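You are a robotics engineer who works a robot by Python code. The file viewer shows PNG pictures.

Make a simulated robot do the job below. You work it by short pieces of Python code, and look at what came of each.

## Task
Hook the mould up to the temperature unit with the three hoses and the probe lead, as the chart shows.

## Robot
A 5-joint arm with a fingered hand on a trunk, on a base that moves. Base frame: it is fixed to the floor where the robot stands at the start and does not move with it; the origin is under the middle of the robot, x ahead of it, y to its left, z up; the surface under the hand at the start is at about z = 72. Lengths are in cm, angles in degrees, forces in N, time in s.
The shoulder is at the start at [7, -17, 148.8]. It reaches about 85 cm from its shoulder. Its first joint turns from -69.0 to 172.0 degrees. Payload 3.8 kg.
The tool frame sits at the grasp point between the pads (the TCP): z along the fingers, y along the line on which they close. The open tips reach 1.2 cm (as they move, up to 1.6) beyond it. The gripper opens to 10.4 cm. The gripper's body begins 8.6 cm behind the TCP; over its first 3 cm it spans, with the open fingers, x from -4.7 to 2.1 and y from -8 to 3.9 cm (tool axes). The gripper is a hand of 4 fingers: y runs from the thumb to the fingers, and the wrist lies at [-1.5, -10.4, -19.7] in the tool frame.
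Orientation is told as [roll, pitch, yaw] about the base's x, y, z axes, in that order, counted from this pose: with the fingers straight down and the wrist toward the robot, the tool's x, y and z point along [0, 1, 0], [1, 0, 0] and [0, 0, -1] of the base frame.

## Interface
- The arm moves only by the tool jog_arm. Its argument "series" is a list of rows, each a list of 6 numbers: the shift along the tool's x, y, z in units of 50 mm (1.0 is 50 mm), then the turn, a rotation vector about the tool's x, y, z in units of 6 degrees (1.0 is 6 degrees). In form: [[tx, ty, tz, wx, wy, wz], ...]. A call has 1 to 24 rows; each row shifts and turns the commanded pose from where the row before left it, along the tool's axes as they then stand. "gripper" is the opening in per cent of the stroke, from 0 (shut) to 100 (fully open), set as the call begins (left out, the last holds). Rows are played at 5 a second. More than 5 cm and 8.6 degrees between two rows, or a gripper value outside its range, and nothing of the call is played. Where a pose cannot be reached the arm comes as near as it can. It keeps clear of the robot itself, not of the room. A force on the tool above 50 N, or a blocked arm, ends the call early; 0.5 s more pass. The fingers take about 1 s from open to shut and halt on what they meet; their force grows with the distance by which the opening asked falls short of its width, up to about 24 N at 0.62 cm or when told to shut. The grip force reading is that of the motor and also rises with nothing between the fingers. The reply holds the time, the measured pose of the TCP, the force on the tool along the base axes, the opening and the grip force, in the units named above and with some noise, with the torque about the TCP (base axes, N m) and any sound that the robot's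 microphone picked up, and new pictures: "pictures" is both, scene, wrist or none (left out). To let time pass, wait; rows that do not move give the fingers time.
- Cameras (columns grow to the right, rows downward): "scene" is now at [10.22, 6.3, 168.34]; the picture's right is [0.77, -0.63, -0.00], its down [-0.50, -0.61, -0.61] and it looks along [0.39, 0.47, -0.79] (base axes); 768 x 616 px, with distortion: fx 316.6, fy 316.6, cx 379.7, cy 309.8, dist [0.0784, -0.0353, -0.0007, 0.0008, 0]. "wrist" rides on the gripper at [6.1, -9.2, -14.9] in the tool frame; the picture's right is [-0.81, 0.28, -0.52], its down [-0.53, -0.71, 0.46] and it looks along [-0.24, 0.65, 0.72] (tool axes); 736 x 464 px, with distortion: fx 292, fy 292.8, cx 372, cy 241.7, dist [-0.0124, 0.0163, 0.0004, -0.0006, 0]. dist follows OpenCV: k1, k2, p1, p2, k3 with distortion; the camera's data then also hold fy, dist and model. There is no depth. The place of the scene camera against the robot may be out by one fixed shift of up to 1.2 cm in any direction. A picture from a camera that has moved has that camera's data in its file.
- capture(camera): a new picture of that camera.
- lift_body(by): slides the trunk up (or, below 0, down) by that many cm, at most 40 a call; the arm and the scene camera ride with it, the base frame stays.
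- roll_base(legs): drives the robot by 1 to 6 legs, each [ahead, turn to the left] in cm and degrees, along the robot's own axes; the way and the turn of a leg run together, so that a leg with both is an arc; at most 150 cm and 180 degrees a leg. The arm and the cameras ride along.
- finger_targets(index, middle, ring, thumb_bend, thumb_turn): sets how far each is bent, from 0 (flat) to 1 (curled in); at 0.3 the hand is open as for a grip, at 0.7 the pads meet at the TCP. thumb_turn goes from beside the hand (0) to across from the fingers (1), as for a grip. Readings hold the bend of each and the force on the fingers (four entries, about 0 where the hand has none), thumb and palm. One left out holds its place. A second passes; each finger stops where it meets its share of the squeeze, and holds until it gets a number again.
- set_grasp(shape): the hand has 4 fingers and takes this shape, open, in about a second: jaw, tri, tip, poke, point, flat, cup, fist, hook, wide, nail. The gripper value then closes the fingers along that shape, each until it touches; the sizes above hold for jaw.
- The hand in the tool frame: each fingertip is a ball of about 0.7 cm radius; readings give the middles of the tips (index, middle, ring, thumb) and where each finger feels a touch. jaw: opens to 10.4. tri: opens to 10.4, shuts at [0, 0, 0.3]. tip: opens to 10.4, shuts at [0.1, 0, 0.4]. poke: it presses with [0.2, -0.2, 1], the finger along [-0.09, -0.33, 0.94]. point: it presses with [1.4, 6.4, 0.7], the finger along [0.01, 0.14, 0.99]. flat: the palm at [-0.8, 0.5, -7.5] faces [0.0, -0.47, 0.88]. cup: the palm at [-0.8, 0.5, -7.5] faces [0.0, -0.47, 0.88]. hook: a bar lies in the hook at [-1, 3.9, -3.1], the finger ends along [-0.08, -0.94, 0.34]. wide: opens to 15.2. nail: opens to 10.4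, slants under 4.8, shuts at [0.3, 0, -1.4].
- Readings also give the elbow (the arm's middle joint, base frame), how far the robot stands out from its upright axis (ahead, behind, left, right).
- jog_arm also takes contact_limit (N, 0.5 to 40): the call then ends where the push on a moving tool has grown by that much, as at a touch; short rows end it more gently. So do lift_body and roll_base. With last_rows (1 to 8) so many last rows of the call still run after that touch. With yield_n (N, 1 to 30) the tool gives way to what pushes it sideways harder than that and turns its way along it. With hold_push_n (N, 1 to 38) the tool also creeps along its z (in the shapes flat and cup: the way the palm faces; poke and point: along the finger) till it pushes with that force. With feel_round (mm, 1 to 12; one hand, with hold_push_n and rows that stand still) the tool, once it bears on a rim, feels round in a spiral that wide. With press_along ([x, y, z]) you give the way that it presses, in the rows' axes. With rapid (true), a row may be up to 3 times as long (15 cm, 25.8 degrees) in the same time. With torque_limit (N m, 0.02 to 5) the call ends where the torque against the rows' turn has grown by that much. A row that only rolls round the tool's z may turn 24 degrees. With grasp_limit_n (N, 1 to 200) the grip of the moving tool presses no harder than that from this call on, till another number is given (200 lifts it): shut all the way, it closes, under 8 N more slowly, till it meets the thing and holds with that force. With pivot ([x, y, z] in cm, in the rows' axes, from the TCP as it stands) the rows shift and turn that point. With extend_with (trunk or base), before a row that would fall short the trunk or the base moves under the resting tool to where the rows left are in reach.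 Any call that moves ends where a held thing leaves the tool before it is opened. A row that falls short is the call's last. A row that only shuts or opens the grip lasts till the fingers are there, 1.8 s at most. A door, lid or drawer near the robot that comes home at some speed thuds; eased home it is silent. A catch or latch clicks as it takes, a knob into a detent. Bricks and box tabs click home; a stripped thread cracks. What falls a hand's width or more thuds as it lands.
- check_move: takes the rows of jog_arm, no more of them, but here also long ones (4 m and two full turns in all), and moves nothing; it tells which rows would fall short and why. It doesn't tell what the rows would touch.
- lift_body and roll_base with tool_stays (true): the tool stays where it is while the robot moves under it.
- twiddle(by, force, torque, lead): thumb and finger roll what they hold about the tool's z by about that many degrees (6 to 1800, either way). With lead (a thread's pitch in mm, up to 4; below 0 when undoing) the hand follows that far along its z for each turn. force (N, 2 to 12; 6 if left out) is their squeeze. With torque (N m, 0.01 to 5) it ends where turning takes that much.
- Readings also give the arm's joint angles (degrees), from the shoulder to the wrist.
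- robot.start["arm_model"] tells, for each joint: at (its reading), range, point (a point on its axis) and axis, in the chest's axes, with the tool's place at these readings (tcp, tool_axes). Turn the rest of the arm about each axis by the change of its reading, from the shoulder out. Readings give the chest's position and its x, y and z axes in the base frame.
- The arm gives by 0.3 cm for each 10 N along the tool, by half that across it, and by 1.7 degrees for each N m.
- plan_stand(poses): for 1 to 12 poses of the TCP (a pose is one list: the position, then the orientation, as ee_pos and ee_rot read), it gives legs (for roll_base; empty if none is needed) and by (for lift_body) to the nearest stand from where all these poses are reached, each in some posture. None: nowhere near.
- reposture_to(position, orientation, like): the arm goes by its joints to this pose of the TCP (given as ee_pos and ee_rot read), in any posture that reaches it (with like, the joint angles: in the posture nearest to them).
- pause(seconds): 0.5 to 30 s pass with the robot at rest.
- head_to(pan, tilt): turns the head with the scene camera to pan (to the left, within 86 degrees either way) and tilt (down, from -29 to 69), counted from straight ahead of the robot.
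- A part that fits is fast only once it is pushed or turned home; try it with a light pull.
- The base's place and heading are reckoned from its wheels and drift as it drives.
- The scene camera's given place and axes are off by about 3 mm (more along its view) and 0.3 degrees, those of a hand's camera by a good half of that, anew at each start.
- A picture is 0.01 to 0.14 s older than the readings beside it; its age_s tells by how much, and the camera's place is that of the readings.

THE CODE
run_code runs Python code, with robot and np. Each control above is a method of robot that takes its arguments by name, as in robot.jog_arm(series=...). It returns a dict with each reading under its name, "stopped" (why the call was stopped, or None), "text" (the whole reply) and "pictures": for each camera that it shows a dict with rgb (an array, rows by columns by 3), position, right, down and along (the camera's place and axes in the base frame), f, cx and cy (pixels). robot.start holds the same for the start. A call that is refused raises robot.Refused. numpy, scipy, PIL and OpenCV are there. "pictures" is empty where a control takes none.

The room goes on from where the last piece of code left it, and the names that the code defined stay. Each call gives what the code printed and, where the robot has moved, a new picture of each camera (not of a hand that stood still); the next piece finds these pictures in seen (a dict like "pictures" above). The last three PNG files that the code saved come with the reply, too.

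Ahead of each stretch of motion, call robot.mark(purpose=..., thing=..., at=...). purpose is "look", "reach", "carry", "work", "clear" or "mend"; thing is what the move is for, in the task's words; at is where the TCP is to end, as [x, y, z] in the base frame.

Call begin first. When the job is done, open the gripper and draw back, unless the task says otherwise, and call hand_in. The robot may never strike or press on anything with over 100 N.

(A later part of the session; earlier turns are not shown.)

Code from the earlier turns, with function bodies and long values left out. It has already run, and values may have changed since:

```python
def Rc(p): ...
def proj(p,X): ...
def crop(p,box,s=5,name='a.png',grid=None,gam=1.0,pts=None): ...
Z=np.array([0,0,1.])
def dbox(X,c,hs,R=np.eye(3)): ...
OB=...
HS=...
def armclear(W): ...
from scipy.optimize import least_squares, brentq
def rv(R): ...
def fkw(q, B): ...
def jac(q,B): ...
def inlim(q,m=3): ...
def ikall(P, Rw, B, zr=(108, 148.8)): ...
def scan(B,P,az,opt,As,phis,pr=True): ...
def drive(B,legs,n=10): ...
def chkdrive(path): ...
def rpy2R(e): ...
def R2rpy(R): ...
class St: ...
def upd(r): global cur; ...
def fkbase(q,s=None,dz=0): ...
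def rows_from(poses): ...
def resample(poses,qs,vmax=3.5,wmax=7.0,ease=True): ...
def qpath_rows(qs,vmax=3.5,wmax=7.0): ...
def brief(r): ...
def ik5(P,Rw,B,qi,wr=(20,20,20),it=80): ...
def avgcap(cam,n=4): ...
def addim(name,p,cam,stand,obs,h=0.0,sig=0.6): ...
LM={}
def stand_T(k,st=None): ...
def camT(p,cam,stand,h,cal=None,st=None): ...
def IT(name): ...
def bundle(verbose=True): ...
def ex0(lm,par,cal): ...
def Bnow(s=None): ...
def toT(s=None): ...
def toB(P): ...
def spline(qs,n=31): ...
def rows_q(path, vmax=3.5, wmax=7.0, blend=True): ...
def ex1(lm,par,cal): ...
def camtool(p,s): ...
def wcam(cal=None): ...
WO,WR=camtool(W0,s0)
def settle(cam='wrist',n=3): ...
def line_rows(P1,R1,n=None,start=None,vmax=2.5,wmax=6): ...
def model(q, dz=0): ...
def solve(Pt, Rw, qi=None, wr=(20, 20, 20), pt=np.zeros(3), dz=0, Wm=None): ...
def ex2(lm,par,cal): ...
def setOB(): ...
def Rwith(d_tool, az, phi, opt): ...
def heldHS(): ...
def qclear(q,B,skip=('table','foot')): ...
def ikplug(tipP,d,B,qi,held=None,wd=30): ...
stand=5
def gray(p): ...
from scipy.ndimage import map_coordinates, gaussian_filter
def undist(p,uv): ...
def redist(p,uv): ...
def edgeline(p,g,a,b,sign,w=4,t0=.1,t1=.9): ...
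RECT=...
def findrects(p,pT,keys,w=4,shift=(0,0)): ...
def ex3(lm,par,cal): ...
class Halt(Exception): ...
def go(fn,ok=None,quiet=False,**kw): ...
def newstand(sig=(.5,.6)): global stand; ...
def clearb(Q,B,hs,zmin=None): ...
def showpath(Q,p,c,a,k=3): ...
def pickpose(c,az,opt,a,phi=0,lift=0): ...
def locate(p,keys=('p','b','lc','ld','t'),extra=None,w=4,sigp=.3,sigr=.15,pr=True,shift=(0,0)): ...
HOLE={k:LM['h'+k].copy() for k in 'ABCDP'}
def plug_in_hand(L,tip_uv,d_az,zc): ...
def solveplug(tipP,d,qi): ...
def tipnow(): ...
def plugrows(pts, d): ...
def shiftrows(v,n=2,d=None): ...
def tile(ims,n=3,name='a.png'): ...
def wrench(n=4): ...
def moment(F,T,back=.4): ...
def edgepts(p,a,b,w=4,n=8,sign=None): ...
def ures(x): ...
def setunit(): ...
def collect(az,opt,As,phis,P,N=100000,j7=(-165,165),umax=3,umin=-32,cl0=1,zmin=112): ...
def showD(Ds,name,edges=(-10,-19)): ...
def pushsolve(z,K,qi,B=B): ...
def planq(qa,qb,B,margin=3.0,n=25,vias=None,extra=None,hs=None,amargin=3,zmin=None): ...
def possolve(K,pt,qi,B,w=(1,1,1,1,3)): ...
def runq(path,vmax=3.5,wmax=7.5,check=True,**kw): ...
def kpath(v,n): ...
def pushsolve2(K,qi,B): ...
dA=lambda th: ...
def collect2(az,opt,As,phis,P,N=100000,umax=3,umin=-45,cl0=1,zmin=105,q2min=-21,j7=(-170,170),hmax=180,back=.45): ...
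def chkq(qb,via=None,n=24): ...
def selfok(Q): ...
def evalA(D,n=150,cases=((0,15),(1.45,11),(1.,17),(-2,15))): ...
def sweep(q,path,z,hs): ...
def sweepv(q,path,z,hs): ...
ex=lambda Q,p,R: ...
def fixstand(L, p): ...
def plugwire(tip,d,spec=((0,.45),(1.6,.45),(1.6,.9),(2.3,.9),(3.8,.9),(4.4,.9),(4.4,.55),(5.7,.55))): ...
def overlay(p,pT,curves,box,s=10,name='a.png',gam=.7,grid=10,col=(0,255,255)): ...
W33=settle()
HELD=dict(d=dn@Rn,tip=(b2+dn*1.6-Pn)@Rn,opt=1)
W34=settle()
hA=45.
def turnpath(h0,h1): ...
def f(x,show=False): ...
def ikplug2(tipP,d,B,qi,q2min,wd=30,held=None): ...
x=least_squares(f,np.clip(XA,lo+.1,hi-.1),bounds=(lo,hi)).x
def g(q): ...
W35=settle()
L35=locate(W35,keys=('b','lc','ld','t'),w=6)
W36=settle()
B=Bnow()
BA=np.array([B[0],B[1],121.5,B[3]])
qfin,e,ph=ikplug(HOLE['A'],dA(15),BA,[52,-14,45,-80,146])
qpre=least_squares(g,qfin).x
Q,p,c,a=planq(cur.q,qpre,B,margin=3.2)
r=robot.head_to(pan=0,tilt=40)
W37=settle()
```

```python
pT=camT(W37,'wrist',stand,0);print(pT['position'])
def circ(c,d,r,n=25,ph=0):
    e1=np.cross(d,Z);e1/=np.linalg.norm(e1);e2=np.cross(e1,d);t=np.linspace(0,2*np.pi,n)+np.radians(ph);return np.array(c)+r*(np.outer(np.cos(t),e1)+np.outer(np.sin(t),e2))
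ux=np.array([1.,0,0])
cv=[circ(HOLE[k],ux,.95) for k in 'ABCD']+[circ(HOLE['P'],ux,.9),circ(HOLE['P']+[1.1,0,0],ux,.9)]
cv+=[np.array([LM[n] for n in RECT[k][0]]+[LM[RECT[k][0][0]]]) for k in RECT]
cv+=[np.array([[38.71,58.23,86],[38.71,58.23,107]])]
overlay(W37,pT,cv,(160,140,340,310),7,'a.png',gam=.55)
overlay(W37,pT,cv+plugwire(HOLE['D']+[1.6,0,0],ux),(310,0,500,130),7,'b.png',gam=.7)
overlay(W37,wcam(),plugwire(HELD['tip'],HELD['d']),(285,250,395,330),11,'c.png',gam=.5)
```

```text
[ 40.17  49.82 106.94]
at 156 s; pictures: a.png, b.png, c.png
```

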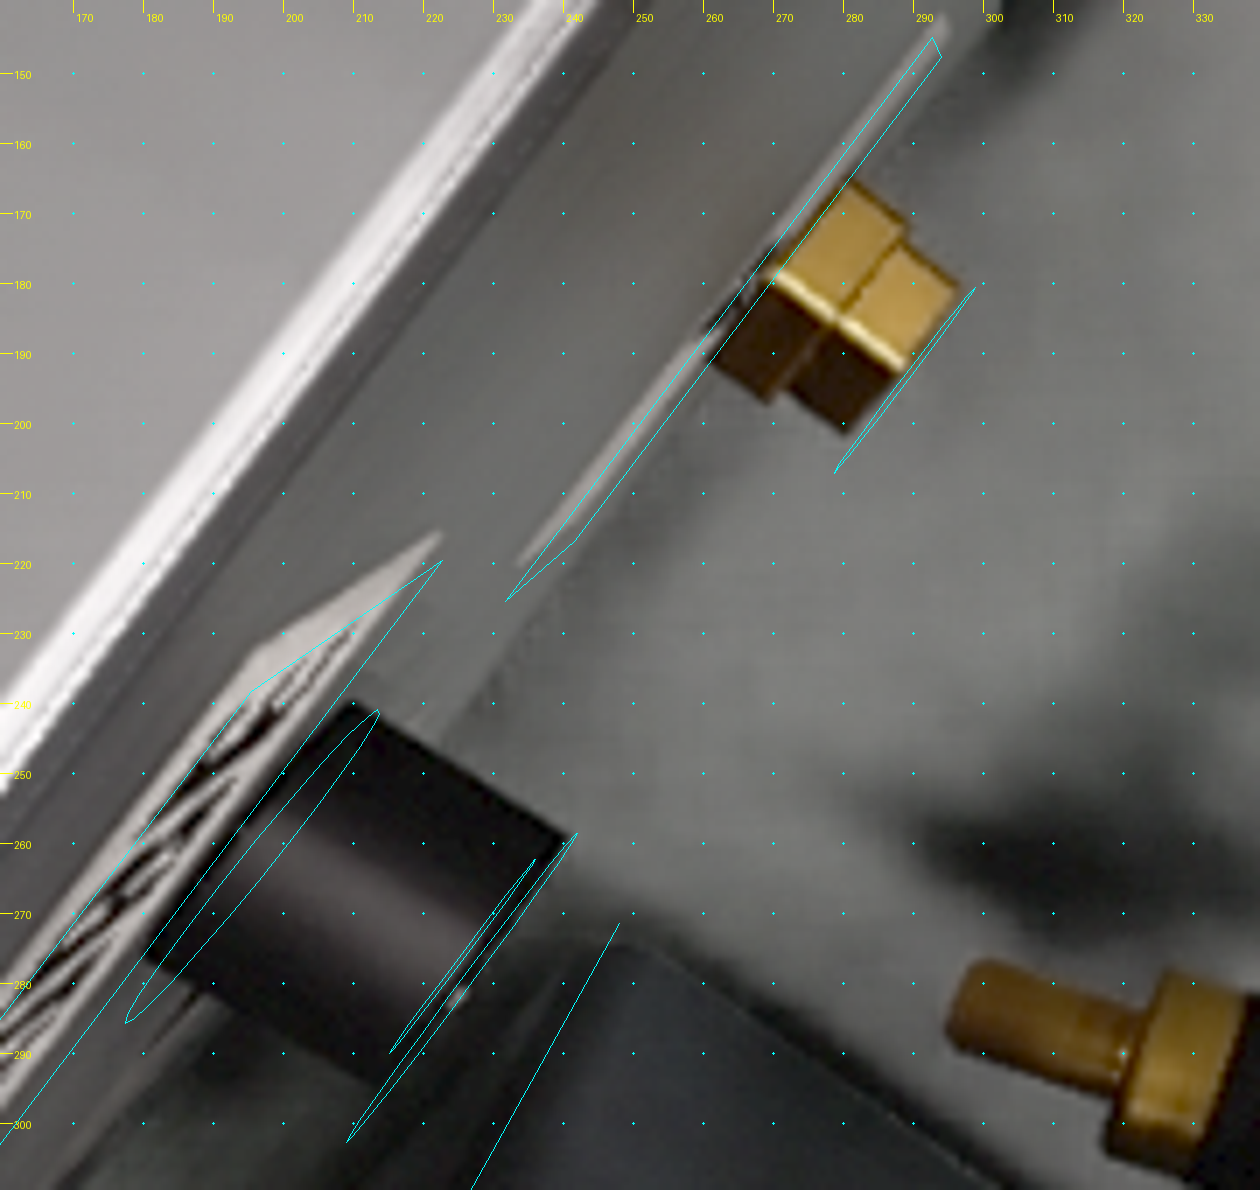

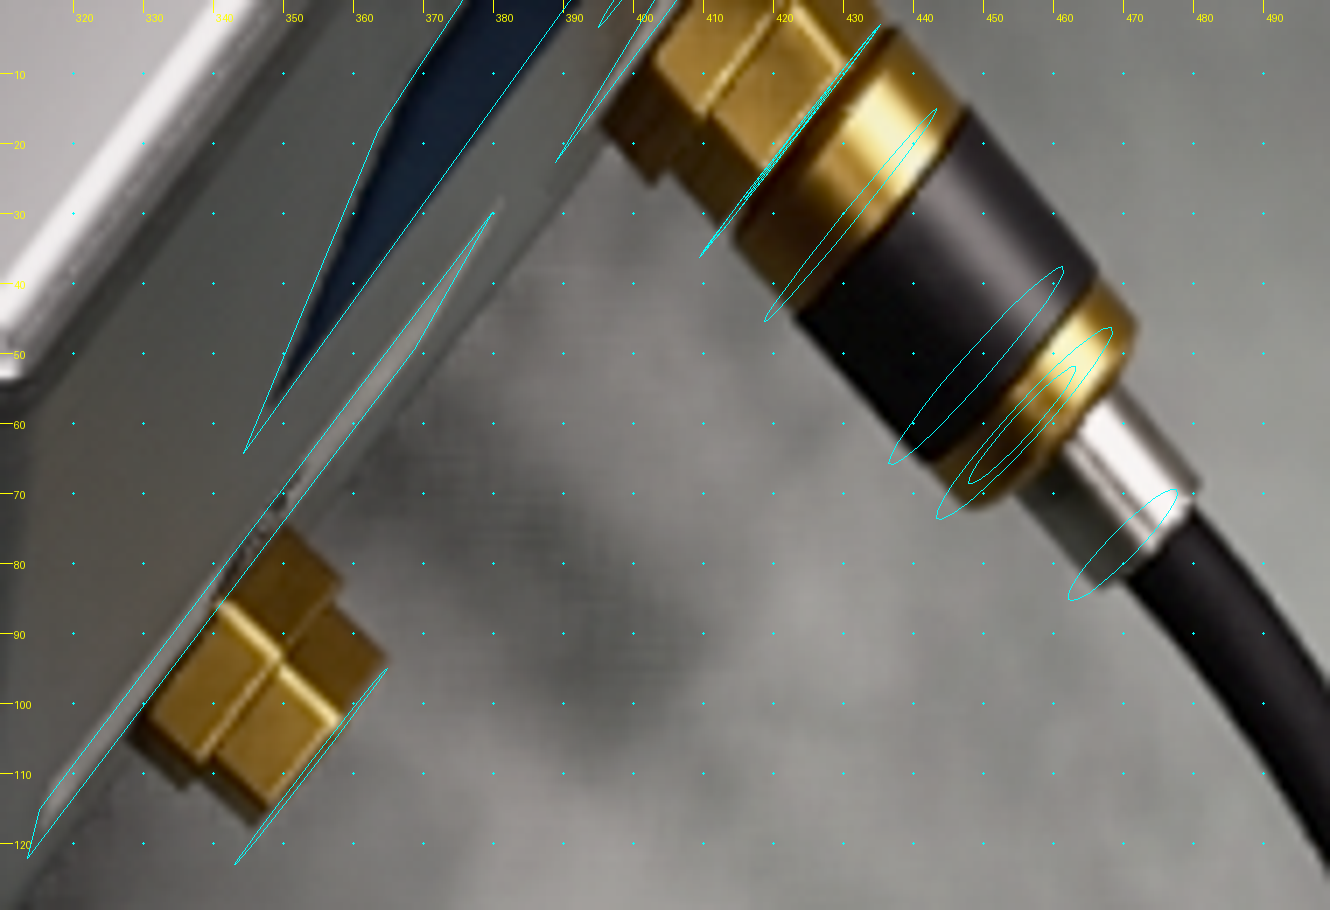

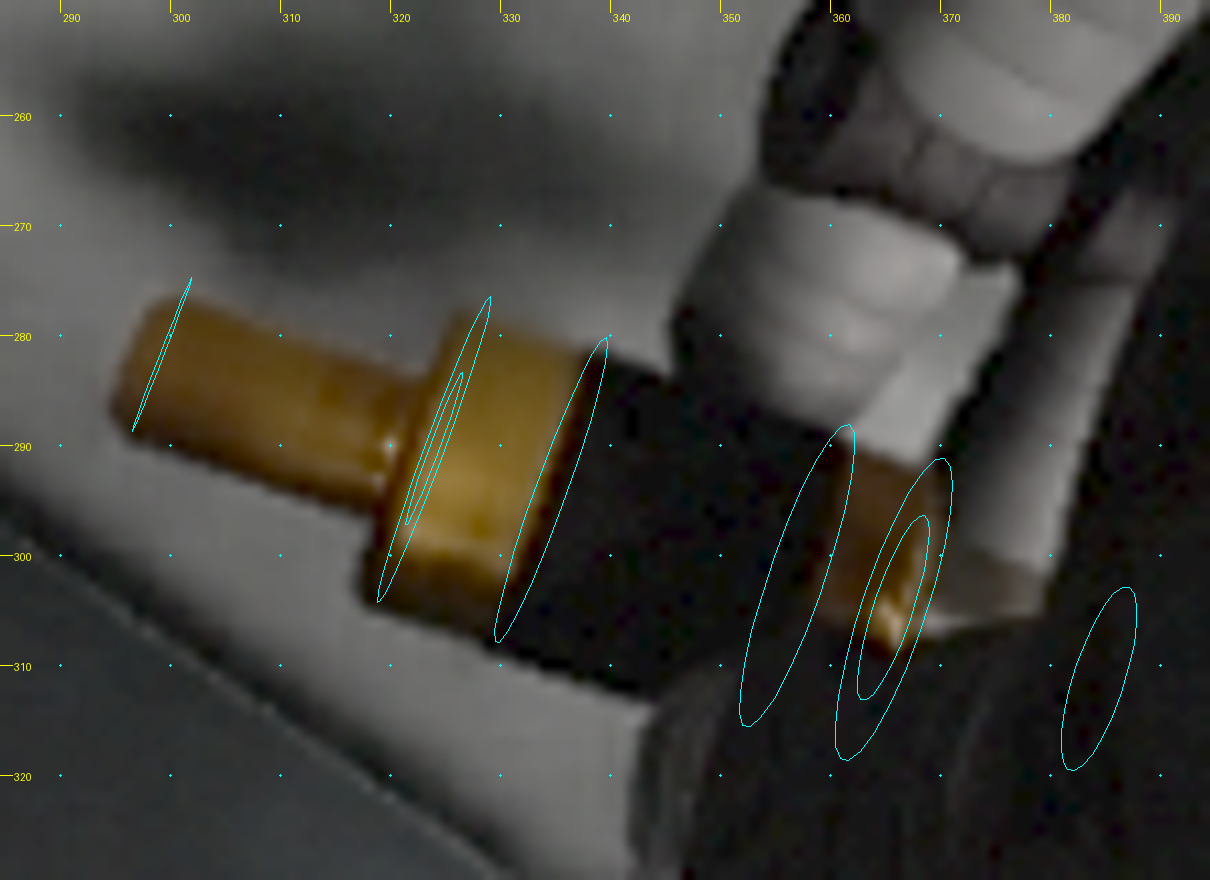

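```python
W37=avgcap('wrist',8);R=Rc(W37)@WR.T;W37['P']=W37['position']-R@WO;W37['R']=R
S37=avgcap('scene',6);sT=camT(S37,'scene',stand,cur.h)
t0,d0=tipnow()
overlay(S37,sT,plugwire(t0,d0)+[circ(HOLE['A'],ux,.9)],(325,300,395,370),14,'a.png',gam=.6)
for k in 'ABCDP': LM['H'+k]=HOLE[k].copy()
L37=locate(W37,keys=(),extra={'HB':(288.3,191.2),'HC':(355.7,105.5),'HP':(226.2,278),'pTR':(196,233),'pBR':(222.3,215.5),'bTL':(233.3,220.3),'tBL':(347.3,58.3)},sigp=.25,sigr=.15)
print({k:(proj(L37,[LM[k]])-v).round(1) for k,v in L37['obs'].items()})
overlay(W37,L37,cv,(160,40,400,310),5,'b.png',gam=.55)
```

```text
locate 7 shift [-0.02  0.13 -0.12  0.12  0.1   0.17] rms 0.84 TCP [32.41 54.19 90.54]
{'HB': array([ 1.2, -0. ]), 'HC': array([-0.3,  0.5]), 'HP': array([ 0.1, -0.9]), 'pTR': array([-0.2,  0.2]), 'pBR': array([ 1.1, -0.2]), 'bTL': array([-1.2,  2.1]), 'tBL': array([-0. , -0.2])}
at 156 s; pictures: a.png, b.png
```

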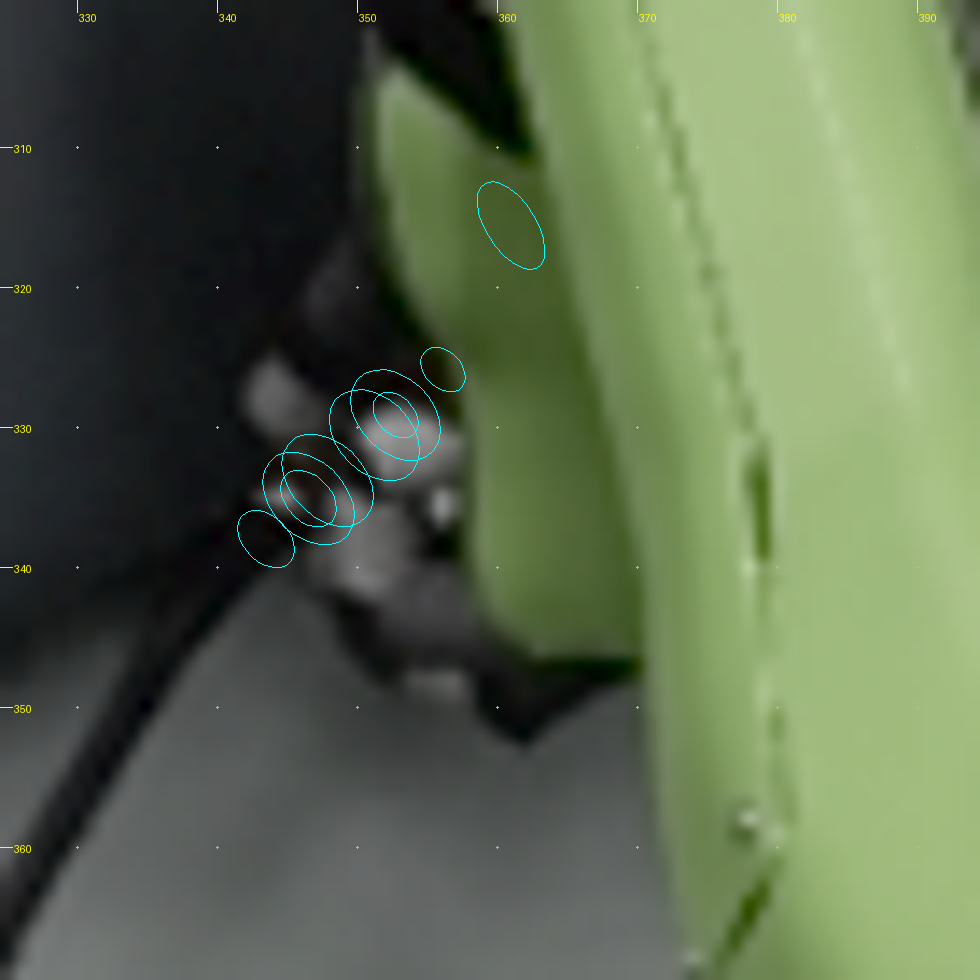

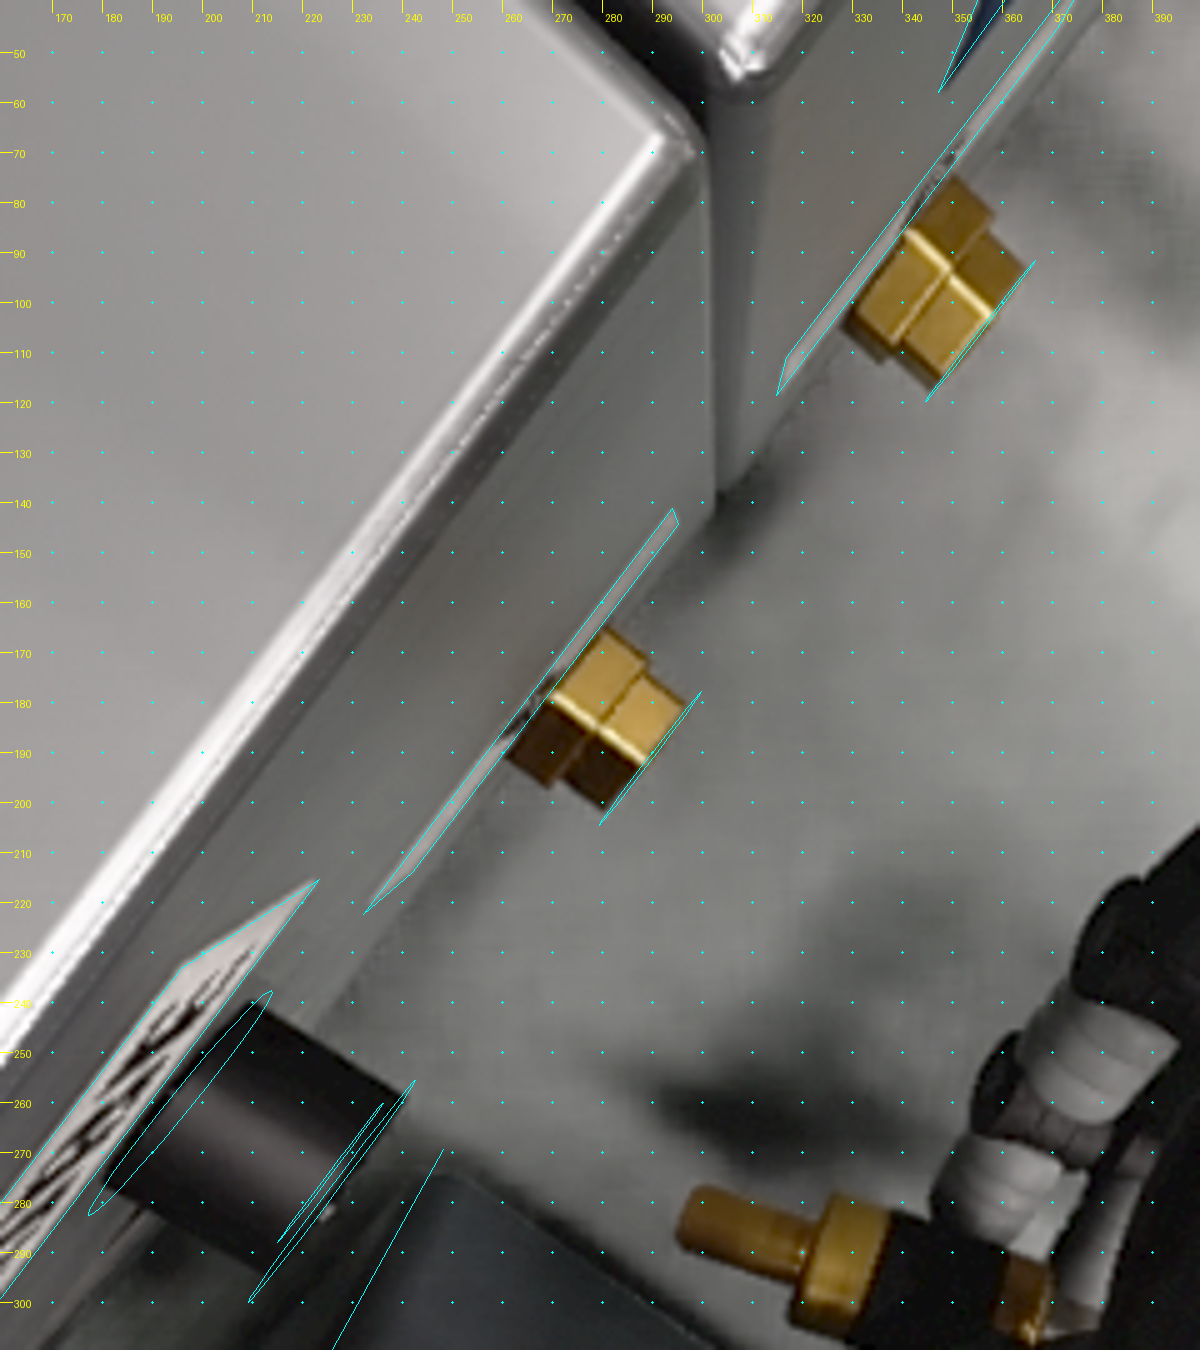

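```python
fixstand(L37,W37)
def plugedges(p,cam,tip,d,sils,rings):
    # returns list of (pixel, normal, model function index)
    o=cam['position'];out=[]
    for kind,s,r,t in [('s',s,r,sg) for (s0,s1,r,sgs) in sils for sg in sgs for s in np.arange(s0,s1+1e-6,.1)]+[('c',s,r,t) for (s,r,t0,t1) in rings for t in np.arange(t0,t1+1e-6,6)]:
        out.append((kind,s,r,t))
    return out
def edgeXY(cam,tip,d,E):
    o=cam['position'];X=[];X2=[]
    for kind,s,r,t in E:
        c=tip-d*s;w=o-c;w=w-d*(w@d);L=np.linalg.norm(w);w/=L;e=np.cross(d,w)
        if kind=='s': al=np.arccos(r/L)*t;x=c+r*(np.cos(al)*w+np.sin(al)*e);X.append(x);X2.append(x+.05*e*t)
        else: al=np.radians(t);x=c+r*(np.cos(al)*w+np.sin(al)*e);X.append(x);X2.append(x+.05*d)
    a=proj(cam,np.array(X));n=proj(cam,np.array(X2))-a;return a,n/np.linalg.norm(n,axis=1)[:,None]
def findedge(rgb,a,n,w=3.):
    ts=np.arange(-w-1.5,w+1.51,.25);P=a[:,None]+n[:,None]*ts[None,:,None]
    I=np.stack([map_coordinates(rgb[...,k].astype(float),[P[...,1],P[...,0]],order=3,mode='nearest') for k in range(3)],-1)
    G=np.linalg.norm(I[:,4:]-I[:,:-4],axis=2);tg=ts[2:-2];off=[];st=[]
    for g_ in G:
        m=abs(tg)<=w;k=np.argmax(g_*m*np.exp(-(tg/(2*w))**2));sl=slice(max(k-5,0),k+6);ww=np.clip(g_[sl]-.4*g_[k],0,None);off.append((ww*tg[sl]).sum()/ww.sum());st.append(g_[k])
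    return a+n*np.array(off)[:,None],np.array(st)
def fitplug(p,H,sils=((.3,1.3,.45,(1,-1)),(1.8,2.2,.9,(1,-1)),(2.4,2.7,.9,(1,-1))),rings=((2.3,.9,-66,66),(1.6,.9,-72,-42),(1.6,.9,42,72),(0,.35,-30,30)),cam=None,sg=4.05,sgrip=.06,pr=True):
    cam=cam or wcam();E=plugedges(p,cam,H['tip'],H['d'],sils,rings);g0=H['tip']-H['d']*sg;ray_=(g0-cam['position']);ray_/=np.linalg.norm(ray_)
    e1=np.cross(H['d'],ray_);e1/=np.linalg.norm(e1);e2=np.cross(e1,H['d']);x=np.zeros(5+len(rings))
    def mk(x):
        d=H['d']+np.radians(x[3])*e1+np.radians(x[4])*e2;d/=np.linalg.norm(d);return g0+x[0]*H['d']+x[1]*e1+x[2]*e2+d*sg,d
    rid=[(-1 if e[0]=='s' else [k for k,r_ in enumerate(rings) if r_[0]==e[1]][0]) for e in E]
    for it,w in enumerate((3,2,1.5)):
        a,n=edgeXY(cam,*mk(x),[(e[0],e[1]+(x[5+k] if k>=0 else 0),e[2],e[3]) for e,k in zip(E,rid)]);uv,st=findedge(p['rgb'],a,n,w);wt=np.clip(st/15,0,1)
        def f(x):
            a,n=edgeXY(cam,*mk(x),[(e[0],e[1]+(x[5+k] if k>=0 else 0),e[2],e[3]) for e,k in zip(E,rid)]);return np.r_[((uv-a)*n).sum(1)*wt/.3,x[2]/sgrip*3,x[5:]/.03]
        s=least_squares(f,x,loss='soft_l1');x=s.x
    tip,d=mk(x);C=np.linalg.inv(s.jac.T@s.jac)
    if pr: print('axial %.2f side %.2f depth %.2f yaw %.1f pitch(away) %.1f +-%.1f'%(*x[:5],C[4,4]**.5),x[5:].round(2),'rms %.2f'%(.3*np.sqrt((s.fun[:len(E)]**2).mean())),'tip',tip.round(2),'d',d.round(3))
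    return dict(tip=tip,d=d,opt=H['opt'],uv=uv)
Htab=dict(d=np.array([.977,-.08,.2])/np.linalg.norm([.977,-.08,.2]),tip=np.array([3.91,-.33,1.33]),opt=1)
for w_ in (W33,W34,W35,W36,W37): Hf=fitplug(w_,Htab)
im=overlay(W37,wcam(),plugwire(Hf['tip'],Hf['d']),(285,260,375,325),14,None,gam=.5)
from PIL import ImageDraw
dr=ImageDraw.Draw(im)
for u_,v_ in (Hf['uv']-[285,260]+.5)*14: dr.ellipse([u_-2,v_-2,u_+2,v_+2],fill=(255,0,255))
im.save('a.png')
```

```text
stand moved [-0.06  0.14 -0.1 ]
axial 0.05 side 0.03 depth 0.01 yaw -0.9 pitch(away) 0.2 +-1.2 [ 0.03  0.    0.   -0.05] rms 0.32 tip [ 3.96 -0.29  1.34] d [ 0.98 -0.06  0.2 ]
axial 0.03 side 0.05 depth 0.01 yaw 0.8 pitch(away) 6.9 +-1.3 [ 0.09 -0.01  0.   -0.05] rms 0.21 tip [ 3.82 -0.2   1.81] d [ 0.95 -0.04  0.31]
axial 0.12 side 0.09 depth 0.00 yaw -0.5 pitch(away) 1.8 +-1.1 [ 0.06 -0.03  0.   -0.01] rms 0.49 tip [ 3.99 -0.33  1.5 ] d [ 0.97 -0.06  0.22]
axial 0.12 side 0.10 depth 0.01 yaw 0.7 pitch(away) 3.7 +-1.4 [ 0.1  -0.01  0.   -0.03] rms 0.24 tip [ 3.95 -0.35  1.65] d [ 0.96 -0.06  0.26]
axial 0.13 side 0.08 depth 0.01 yaw 1.6 pitch(away) 5.5 +-1.7 [ 0.09 -0.01  0.   -0.05] rms 0.28 tip [ 3.93 -0.33  1.78] d [ 0.95 -0.06  0.29]
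at 156 s; pictures: a.png
```

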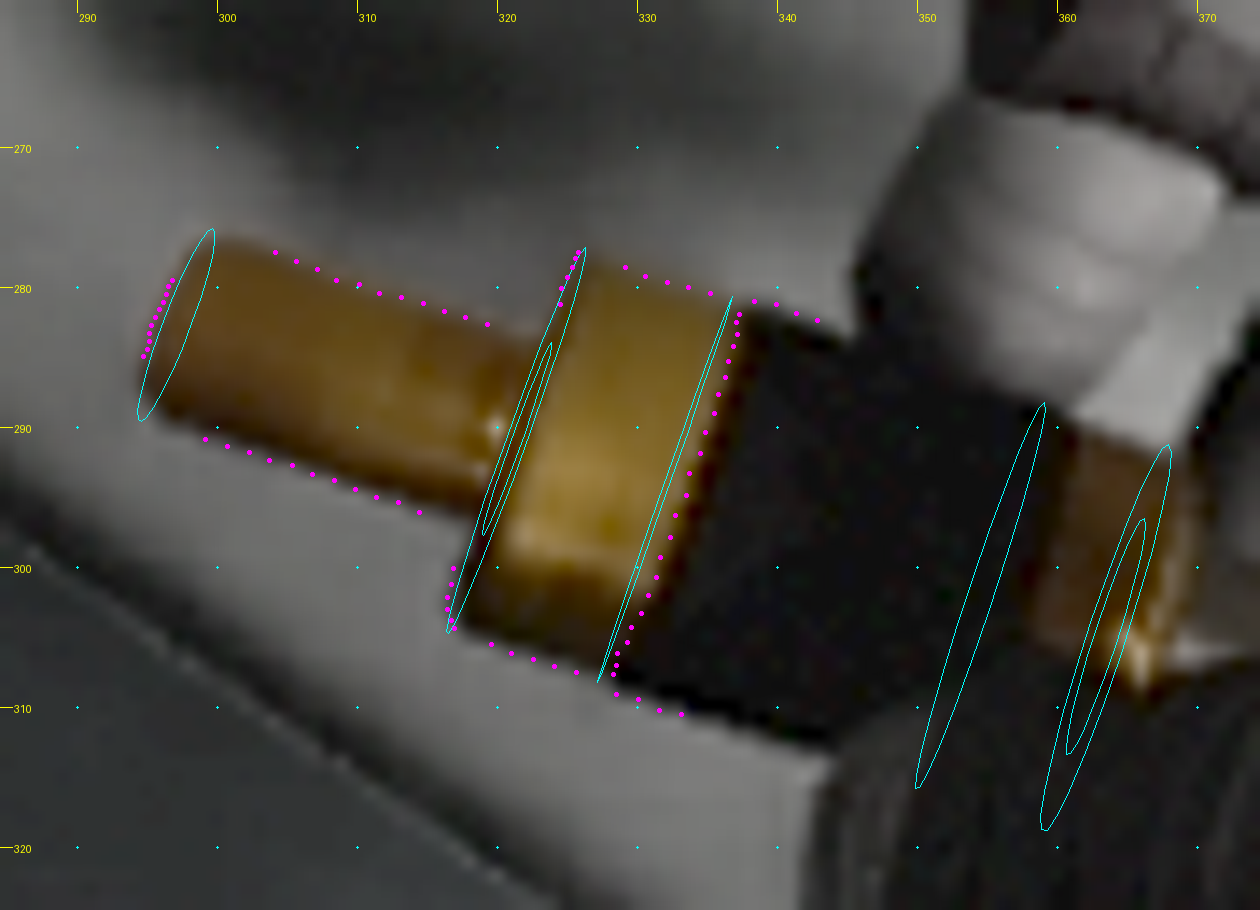

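```python
cam=wcam();rayt=Hf['tip']-cam['position'];rayt/=np.linalg.norm(rayt)
g0=Hf['tip']-Hf['d']*4.05;tipn=Hf['tip']-rayt*.13;HELD=dict(tip=tipn,d=(tipn-g0)/np.linalg.norm(tipn-g0),opt=1);print(HELD,tipnow())
HA=np.array([39.80,57.72,89.51])
OB['nutB']=(np.array([40.4,51.69,89.5]),np.array([.6,1.05,1.05]),np.eye(3));OB['probe']=(np.array([40.4,54.7,96.48]),np.array([.6,.9,.9]),np.eye(3));OB['strap']=(np.array([48,48.7,102]),np.array([1.6,4.5,.8]),np.eye(3))
def clearlist(q,hs=HS):
    P,R=model(q);X=hs[:,:3]@R.T+P;o={}
    for k,b in OB.items():
        d=dbox(X,*b)-hs[:,3]
        if d.min()<2.5: o[k]=(round(d.min(),2),int(d.argmin()))
    return o
for dep,th in ((-.7,15),(0,15),(.8,16),(1.45,12)):
    q,e,ph=solveplug(HA+dA(th)*dep,dA(th),qfin);print(dep,th,q.round(1),round(e,3),round(ph,1),clearlist(q),armclear(fkw(q,Bnow())[2][None]).round(1))
```

```text
{'tip': array([ 3.94, -0.39,  1.67]), 'd': array([ 0.96, -0.07,  0.27]), 'opt': 1} (array([36.13, 55.98, 89.34]), array([ 0.92,  0.32, -0.21]))
-0.7 15 [ 46.3 -17.9  61.1 -84.4 145.5] 0.0 62.9 {'unit': (0.77, 30), 'mould': (1.61, 51), 'table': (1.64, 13)} [5.6]
0 15 [ 48.1 -17.4  58.3 -83.9 145.7] 0.0 62.0 {'unit': (0.53, 30), 'mould': (1.73, 51), 'table': (1.69, 13), 'nutB': (1.99, 6)} [5.3]
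0.8 16 [ 50.8 -16.7  53.9 -83.7 144.8] 0.0 60.1 {'unit': (0.29, 30), 'mould': (2.08, 51), 'table': (1.78, 13), 'nutB': (1.09, 6), 'probe': (2.48, 36)} [4.9]
1.45 12 [ 50.  -16.8  54.5 -81.  148.7] 0.0 62.5 {'unit': (-0.06, 30), 'mould': (1.63, 51), 'table': (1.66, 13), 'nutB': (0.93, 6), 'probe': (2.05, 36)} [4.7]
at 156 s; pictures: none, as the robot has not moved
```

```python
def chk1(qb,n=6): return robot.check_move(series=rows_from([fkbase(q) for q in spline([cur.q,qb],n+1)]))['text'].split('\n')[0][:130]
B=Bnow();p0,R0=fkw(cur.q,B)[:2];Pm,Rm=toT();dP=Pm-p0;dR=Rm@R0.T;print(dP,np.degrees(rv(dR)))
for dz,dh in ((0,0),(-4,0),(0,1.5),(-3,1.5)):
    for dep,th in ((-.7,16),(0,15),(1.45,11)):
        q,e,ph=ikplug(HA+dA(th)*dep-dP,dR.T@dA(th),B+[0,0,dz,dh],qfin);print(dz,dh,dep,q.round(1),round(ph,1),armclear(fkw(q,B+[0,0,dz,dh])[2][None]).round(1),chk1(q))
```

```text
[0.13 0.19 0.05] [0.11 0.1  0.31]
0 0 -0.7 [ 46.9 -17.8  60.4 -85.1 144.6] 62.1 [5.6] every row is in reach
0 0 0 [ 48.1 -17.4  58.3 -83.9 145.7] 62.0 [5.3] every row is in reach
0 0 1.45 [ 49.3 -16.9  55.4 -80.4 149.6] 63.4 [4.7] every row is in reach
-4 0 -0.7 [ 49.2 -18.3  64.2 -90.8 145.5] 62.3 [4.3] every row is in reach
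-4 0 0 [ 50.3 -17.9  62.1 -89.7 146.5] 62.2 [4.1] every row is in reach
-4 0 1.45 [ 51.3 -17.4  59.5 -86.3 150.3] 63.7 [3.9] every row is in reach
0 1.5 -0.7 [ 46.7 -16.4  61.8 -86.5 145.2] 61.2 [5.7] every row is in reach
0 1.5 0 [ 47.8 -16.   59.7 -85.4 146.2] 61.1 [5.4] every row is in reach
0 1.5 1.45 [ 49.  -15.5  56.8 -82.  150.1] 62.5 [4.8] every row is in reach
-3 1.5 -0.7 [ 48.4 -16.7  64.6 -90.9 145.8] 61.4 [4.4] every row is in reach
-3 1.5 0 [ 49.5 -16.4  62.6 -89.8 146.8] 61.3 [4.3] every row is in reach
-3 1.5 1.45 [ 50.5 -15.8  60.  -86.4 150.6] 62.7 [4.] every row is in reach
at 156 s; pictures: scene, wrist
```

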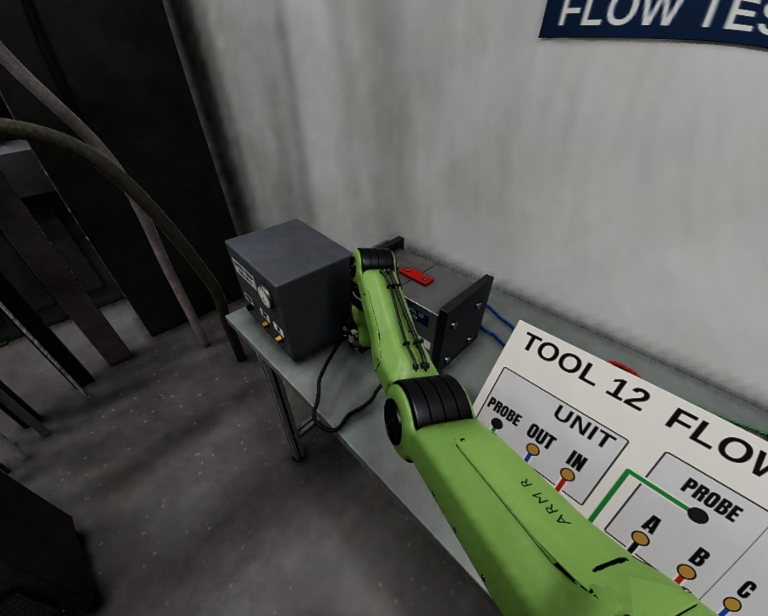

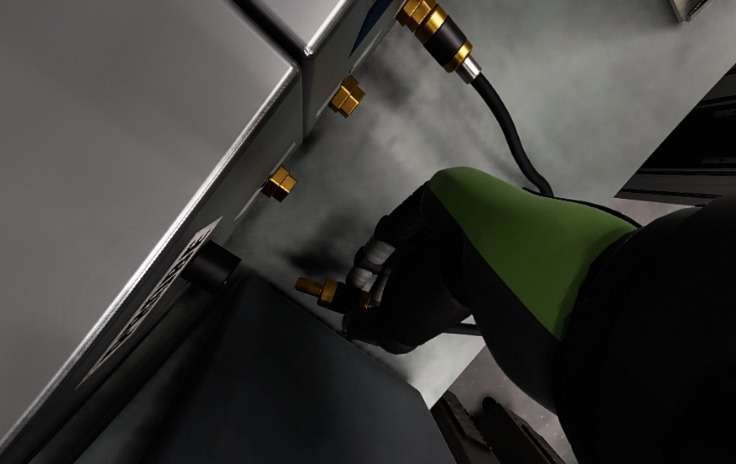

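```python
q,e,ph=solveplug(HA+dA(16)*-.7,dA(16),qfin)
Q=spline([cur.q,q],9)
for qq in Q[::2]:
    P,R=model(qq);print((P+R@HELD['tip']).round(2),clearlist(qq,heldHS()))
runq(Q,vmax=1.5,wmax=4)
W38=settle(n=6);print(tipnow())
pT=camT(W38,'wrist',stand,0);print(pT['position'])
overlay(W38,pT,cv+plugwire(*tipnow()),(200,150,420,350),6,'a.png',gam=.55)
```

```text
[36.13 55.98 89.34] {'unit': (2.1, 52)}
[36.87 56.68 89.14] {'unit': (1.36, 52)}
[37.62 57.17 89.11] {'unit': (0.82, 52), 'table': (2.22, 3)}
[38.37 57.47 89.23] {'unit': (0.47, 52), 'mould': (2.14, 51), 'table': (1.89, 13)}
[39.12 57.55 89.51] {'unit': (0.34, 52), 'mould': (1.75, 51), 'table': (1.68, 13)}
rows 6
stopped None; time_s 157.9; ee_pos [21.09, 61.96, 89.68]; ee_rot [6.8, 62.9, -70.5]; force [0.6, 0.1, 0.2]; torque [0.02, -0.03, 0.0]
finger_gap 0.87; gripper_force 7.9; finger forces [5.7, 2.7, 0.1, 0.0, 7.9, 0.1]
fingertips [[0.86, 1.12, 0.38], [-0.92, 1.09, 0.4], [-2.58, -0.33, -6.46], [-0.03, -1.55, 0.36]]
joint angles [47.0, -17.8, 0.0, 60.3, 0.0, -85.3, 144.8]; chest position [-11.13, -1.48, 121.51]; 
  >> touch: [[0.89, 0.69, 0.5], [-1.01, 0.44, 0.35], -, [0.06, -1.08, 0.37]]
  >> joints allow a turn about the tool's z of: [0.0, 0.0]
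q err [ 0.11 -0.03 -0.13 -0.22  0.2 ]
(array([39.3 , 57.41, 89.59]), array([ 0.96,  0.27, -0.  ]))
[ 40.43  46.39 104.93]
at 158 s; pictures: scene, wrist, a.png
```

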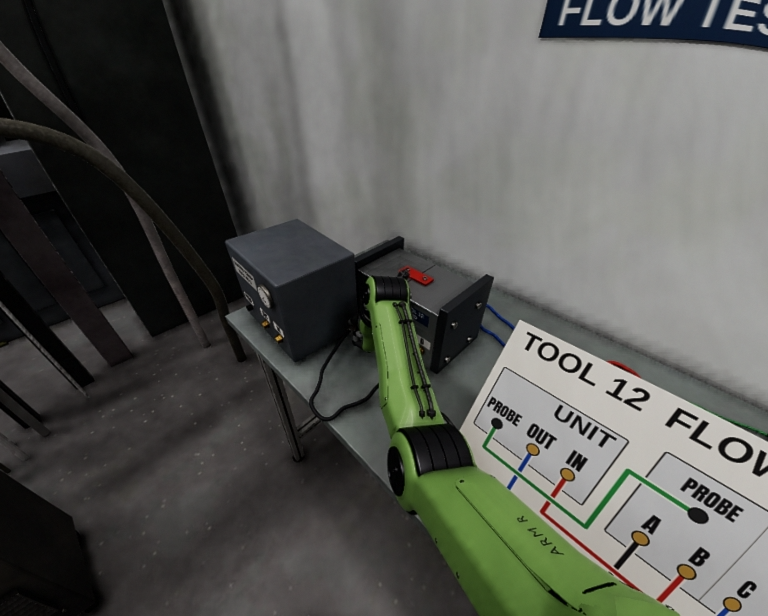

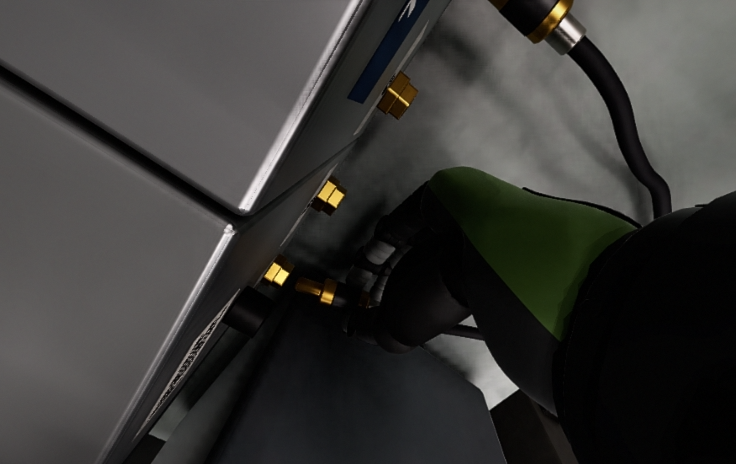

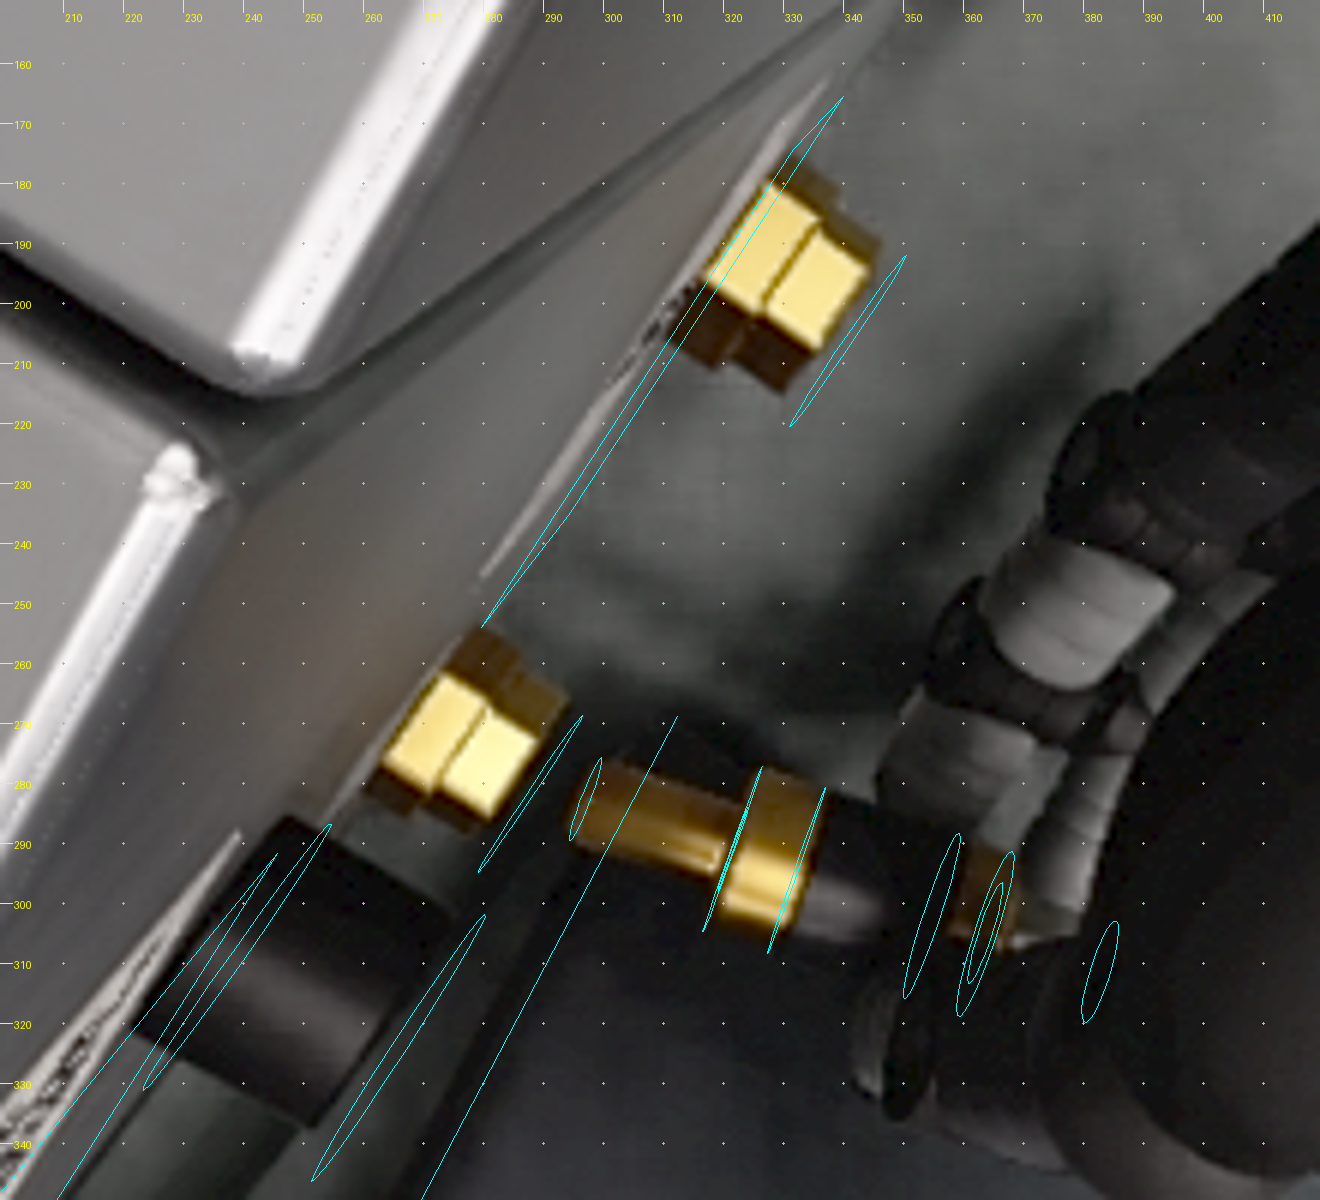

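```python
im1=crop(W38,(340,50,440,135),8,None,10,.6);im2=crop(W38,(250,240,350,325),8,None,10,.45);tile([im1,im2],2)
Hf=fitplug(W38,HELD)
```

```text
axial -0.06 side -0.06 depth 0.02 yaw 0.5 pitch(away) 5.8 +-2.4 [ 0.06 -0.    0.   -0.11] rms 0.75 tip [ 3.79 -0.17  2.01] d [ 0.93 -0.04  0.36]
at 158 s; pictures: a.png
```

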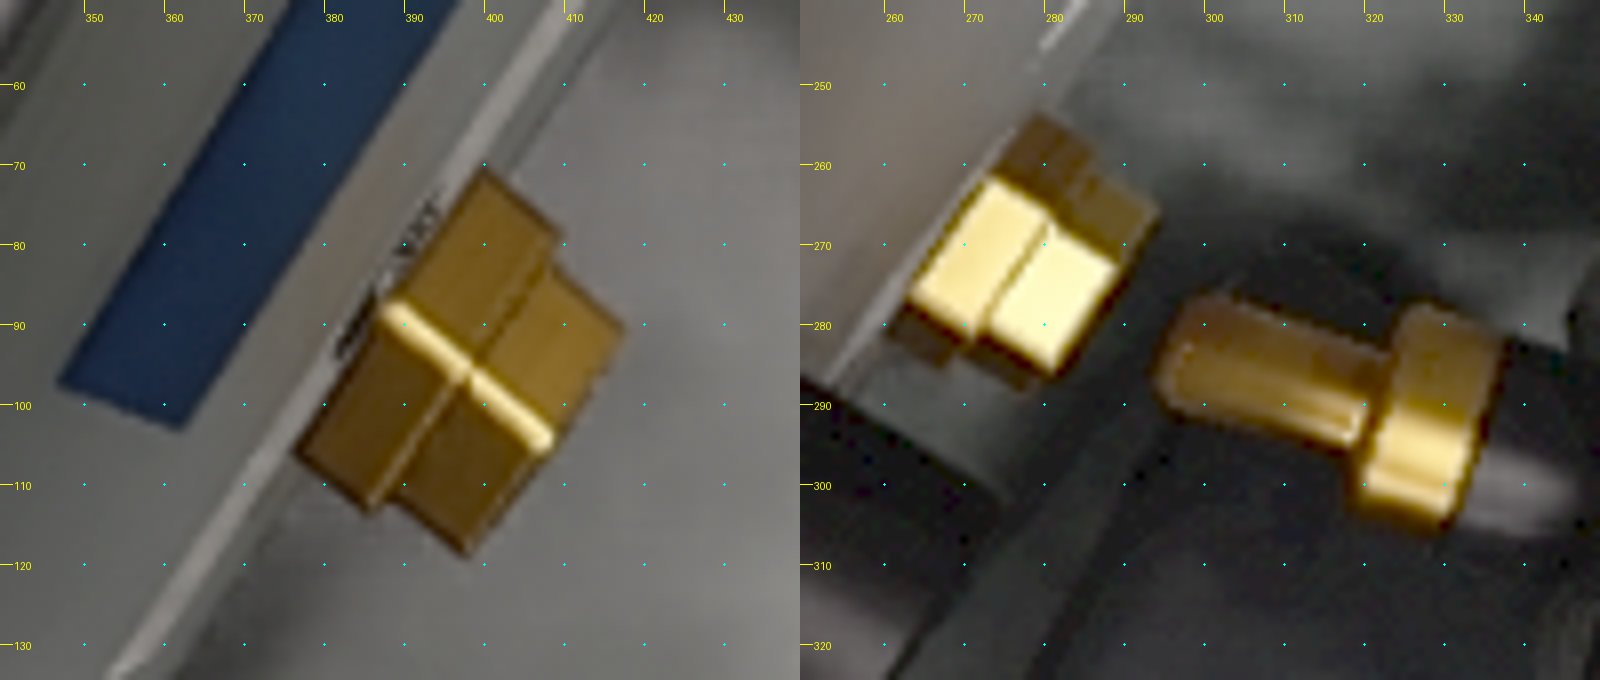

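```python
print(proj(pT,[LM['tTL'],LM['tBL']]))
LM['HA']=HA.copy()
L38=locate(W38,keys=(),extra={'HA':(286.3,277.2),'HB':(338.1,202.7),'HC':(407.9,105),'HP':(263,320.8),'tTL':(346.5,97.5),'tBL':(362,103.5),'pBR':(239.3,287.8)},sigp=.2,sigr=.15)
print({k:(proj(L38,[LM[k]])-v).round(1) for k,v in L38['obs'].items()})
t,d=tipnow();print('tip',t,'d',d,'hole - tip',HA-t,'along',(HA-t)@d,'across',(HA-t)-d*((HA-t)@d))
print('ray',(t-L38['position'])/np.linalg.norm(t-L38['position']))
```

```text
[[350.53 109.12]
 [365.   110.9 ]]
locate 7 shift [-0.11  0.08 -0.1   0.21  0.24  0.2 ] rms 0.66 TCP [35.13 55.87 89.75]
{'HA': array([-0.4,  1.3]), 'HB': array([0.9, 0.3]), 'HC': array([-0.2, -0. ]), 'HP': array([-0.2, -0.4]), 'tTL': array([-0.3,  0.1]), 'tBL': array([ 0.5, -0.4]), 'pBR': array([1.7, 0.1])}
tip [39.09 57.54 89.53] d [ 0.96  0.27 -0.01] hole - tip [ 0.71  0.18 -0.02] along 0.7340196911728601 across [ 0.01 -0.02 -0.02]
ray [-0.07  0.58 -0.81]
at 158 s; pictures: none, as the robot has not moved
```

```python
HAe=HA+.05*np.array([0,-.81,-.58]);th=16.
def tipD(D,th): return HAe+[D,max(D,0)*np.tan(np.radians(th))/2+min(D,0)*np.tan(np.radians(th)),0]
robot.mark(purpose='work',thing='black hose plug into port A',at=toB(HA-dA(13)*2.6).round(1).tolist())
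Pl,Rl=toT()
rows,qs=plugrows([tipD(D,th) for D in (-.45,-.2,0,.15,.3)],dA(th))
r=upd(robot.jog_arm(series=rows,contact_limit=3));brief(r)
W39=settle(n=4);print(tipnow())
crop(W39,(250,240,390,345),10,'a.png',10,.45)
```

```text
stopped None; time_s 159.4; ee_pos [22.12, 62.26, 89.72]; ee_rot [7.8, 61.6, -69.5]; force [-0.8, 0.1, -2.6]; torque [-0.01, -0.01, -0.01]
finger_gap 0.73; gripper_force 8.0; finger forces [5.3, 2.7, 0.0, 0.0, 7.2, 0.0]
fingertips [[0.86, 1.12, 0.38], [-0.92, 1.09, 0.4], [-2.58, -0.33, -6.46], [0.05, -1.51, 0.42]]
joint angles [49.2, -17.0, 0.0, 56.6, 0.0, -84.3, 144.7]; chest position [-11.14, -1.47, 121.51]; 
  >> touch: [[0.85, 0.6, 0.55], [-1.0, 0.47, 0.39], -, [0.0, -1.0, 0.47]]
  >> joints allow a turn about the tool's z of: [0.0, 0.0]
(array([40.14, 57.48, 89.46]), array([0.96, 0.27, 0.  ]))
at 159 s; pictures: scene, wrist, a.png
```

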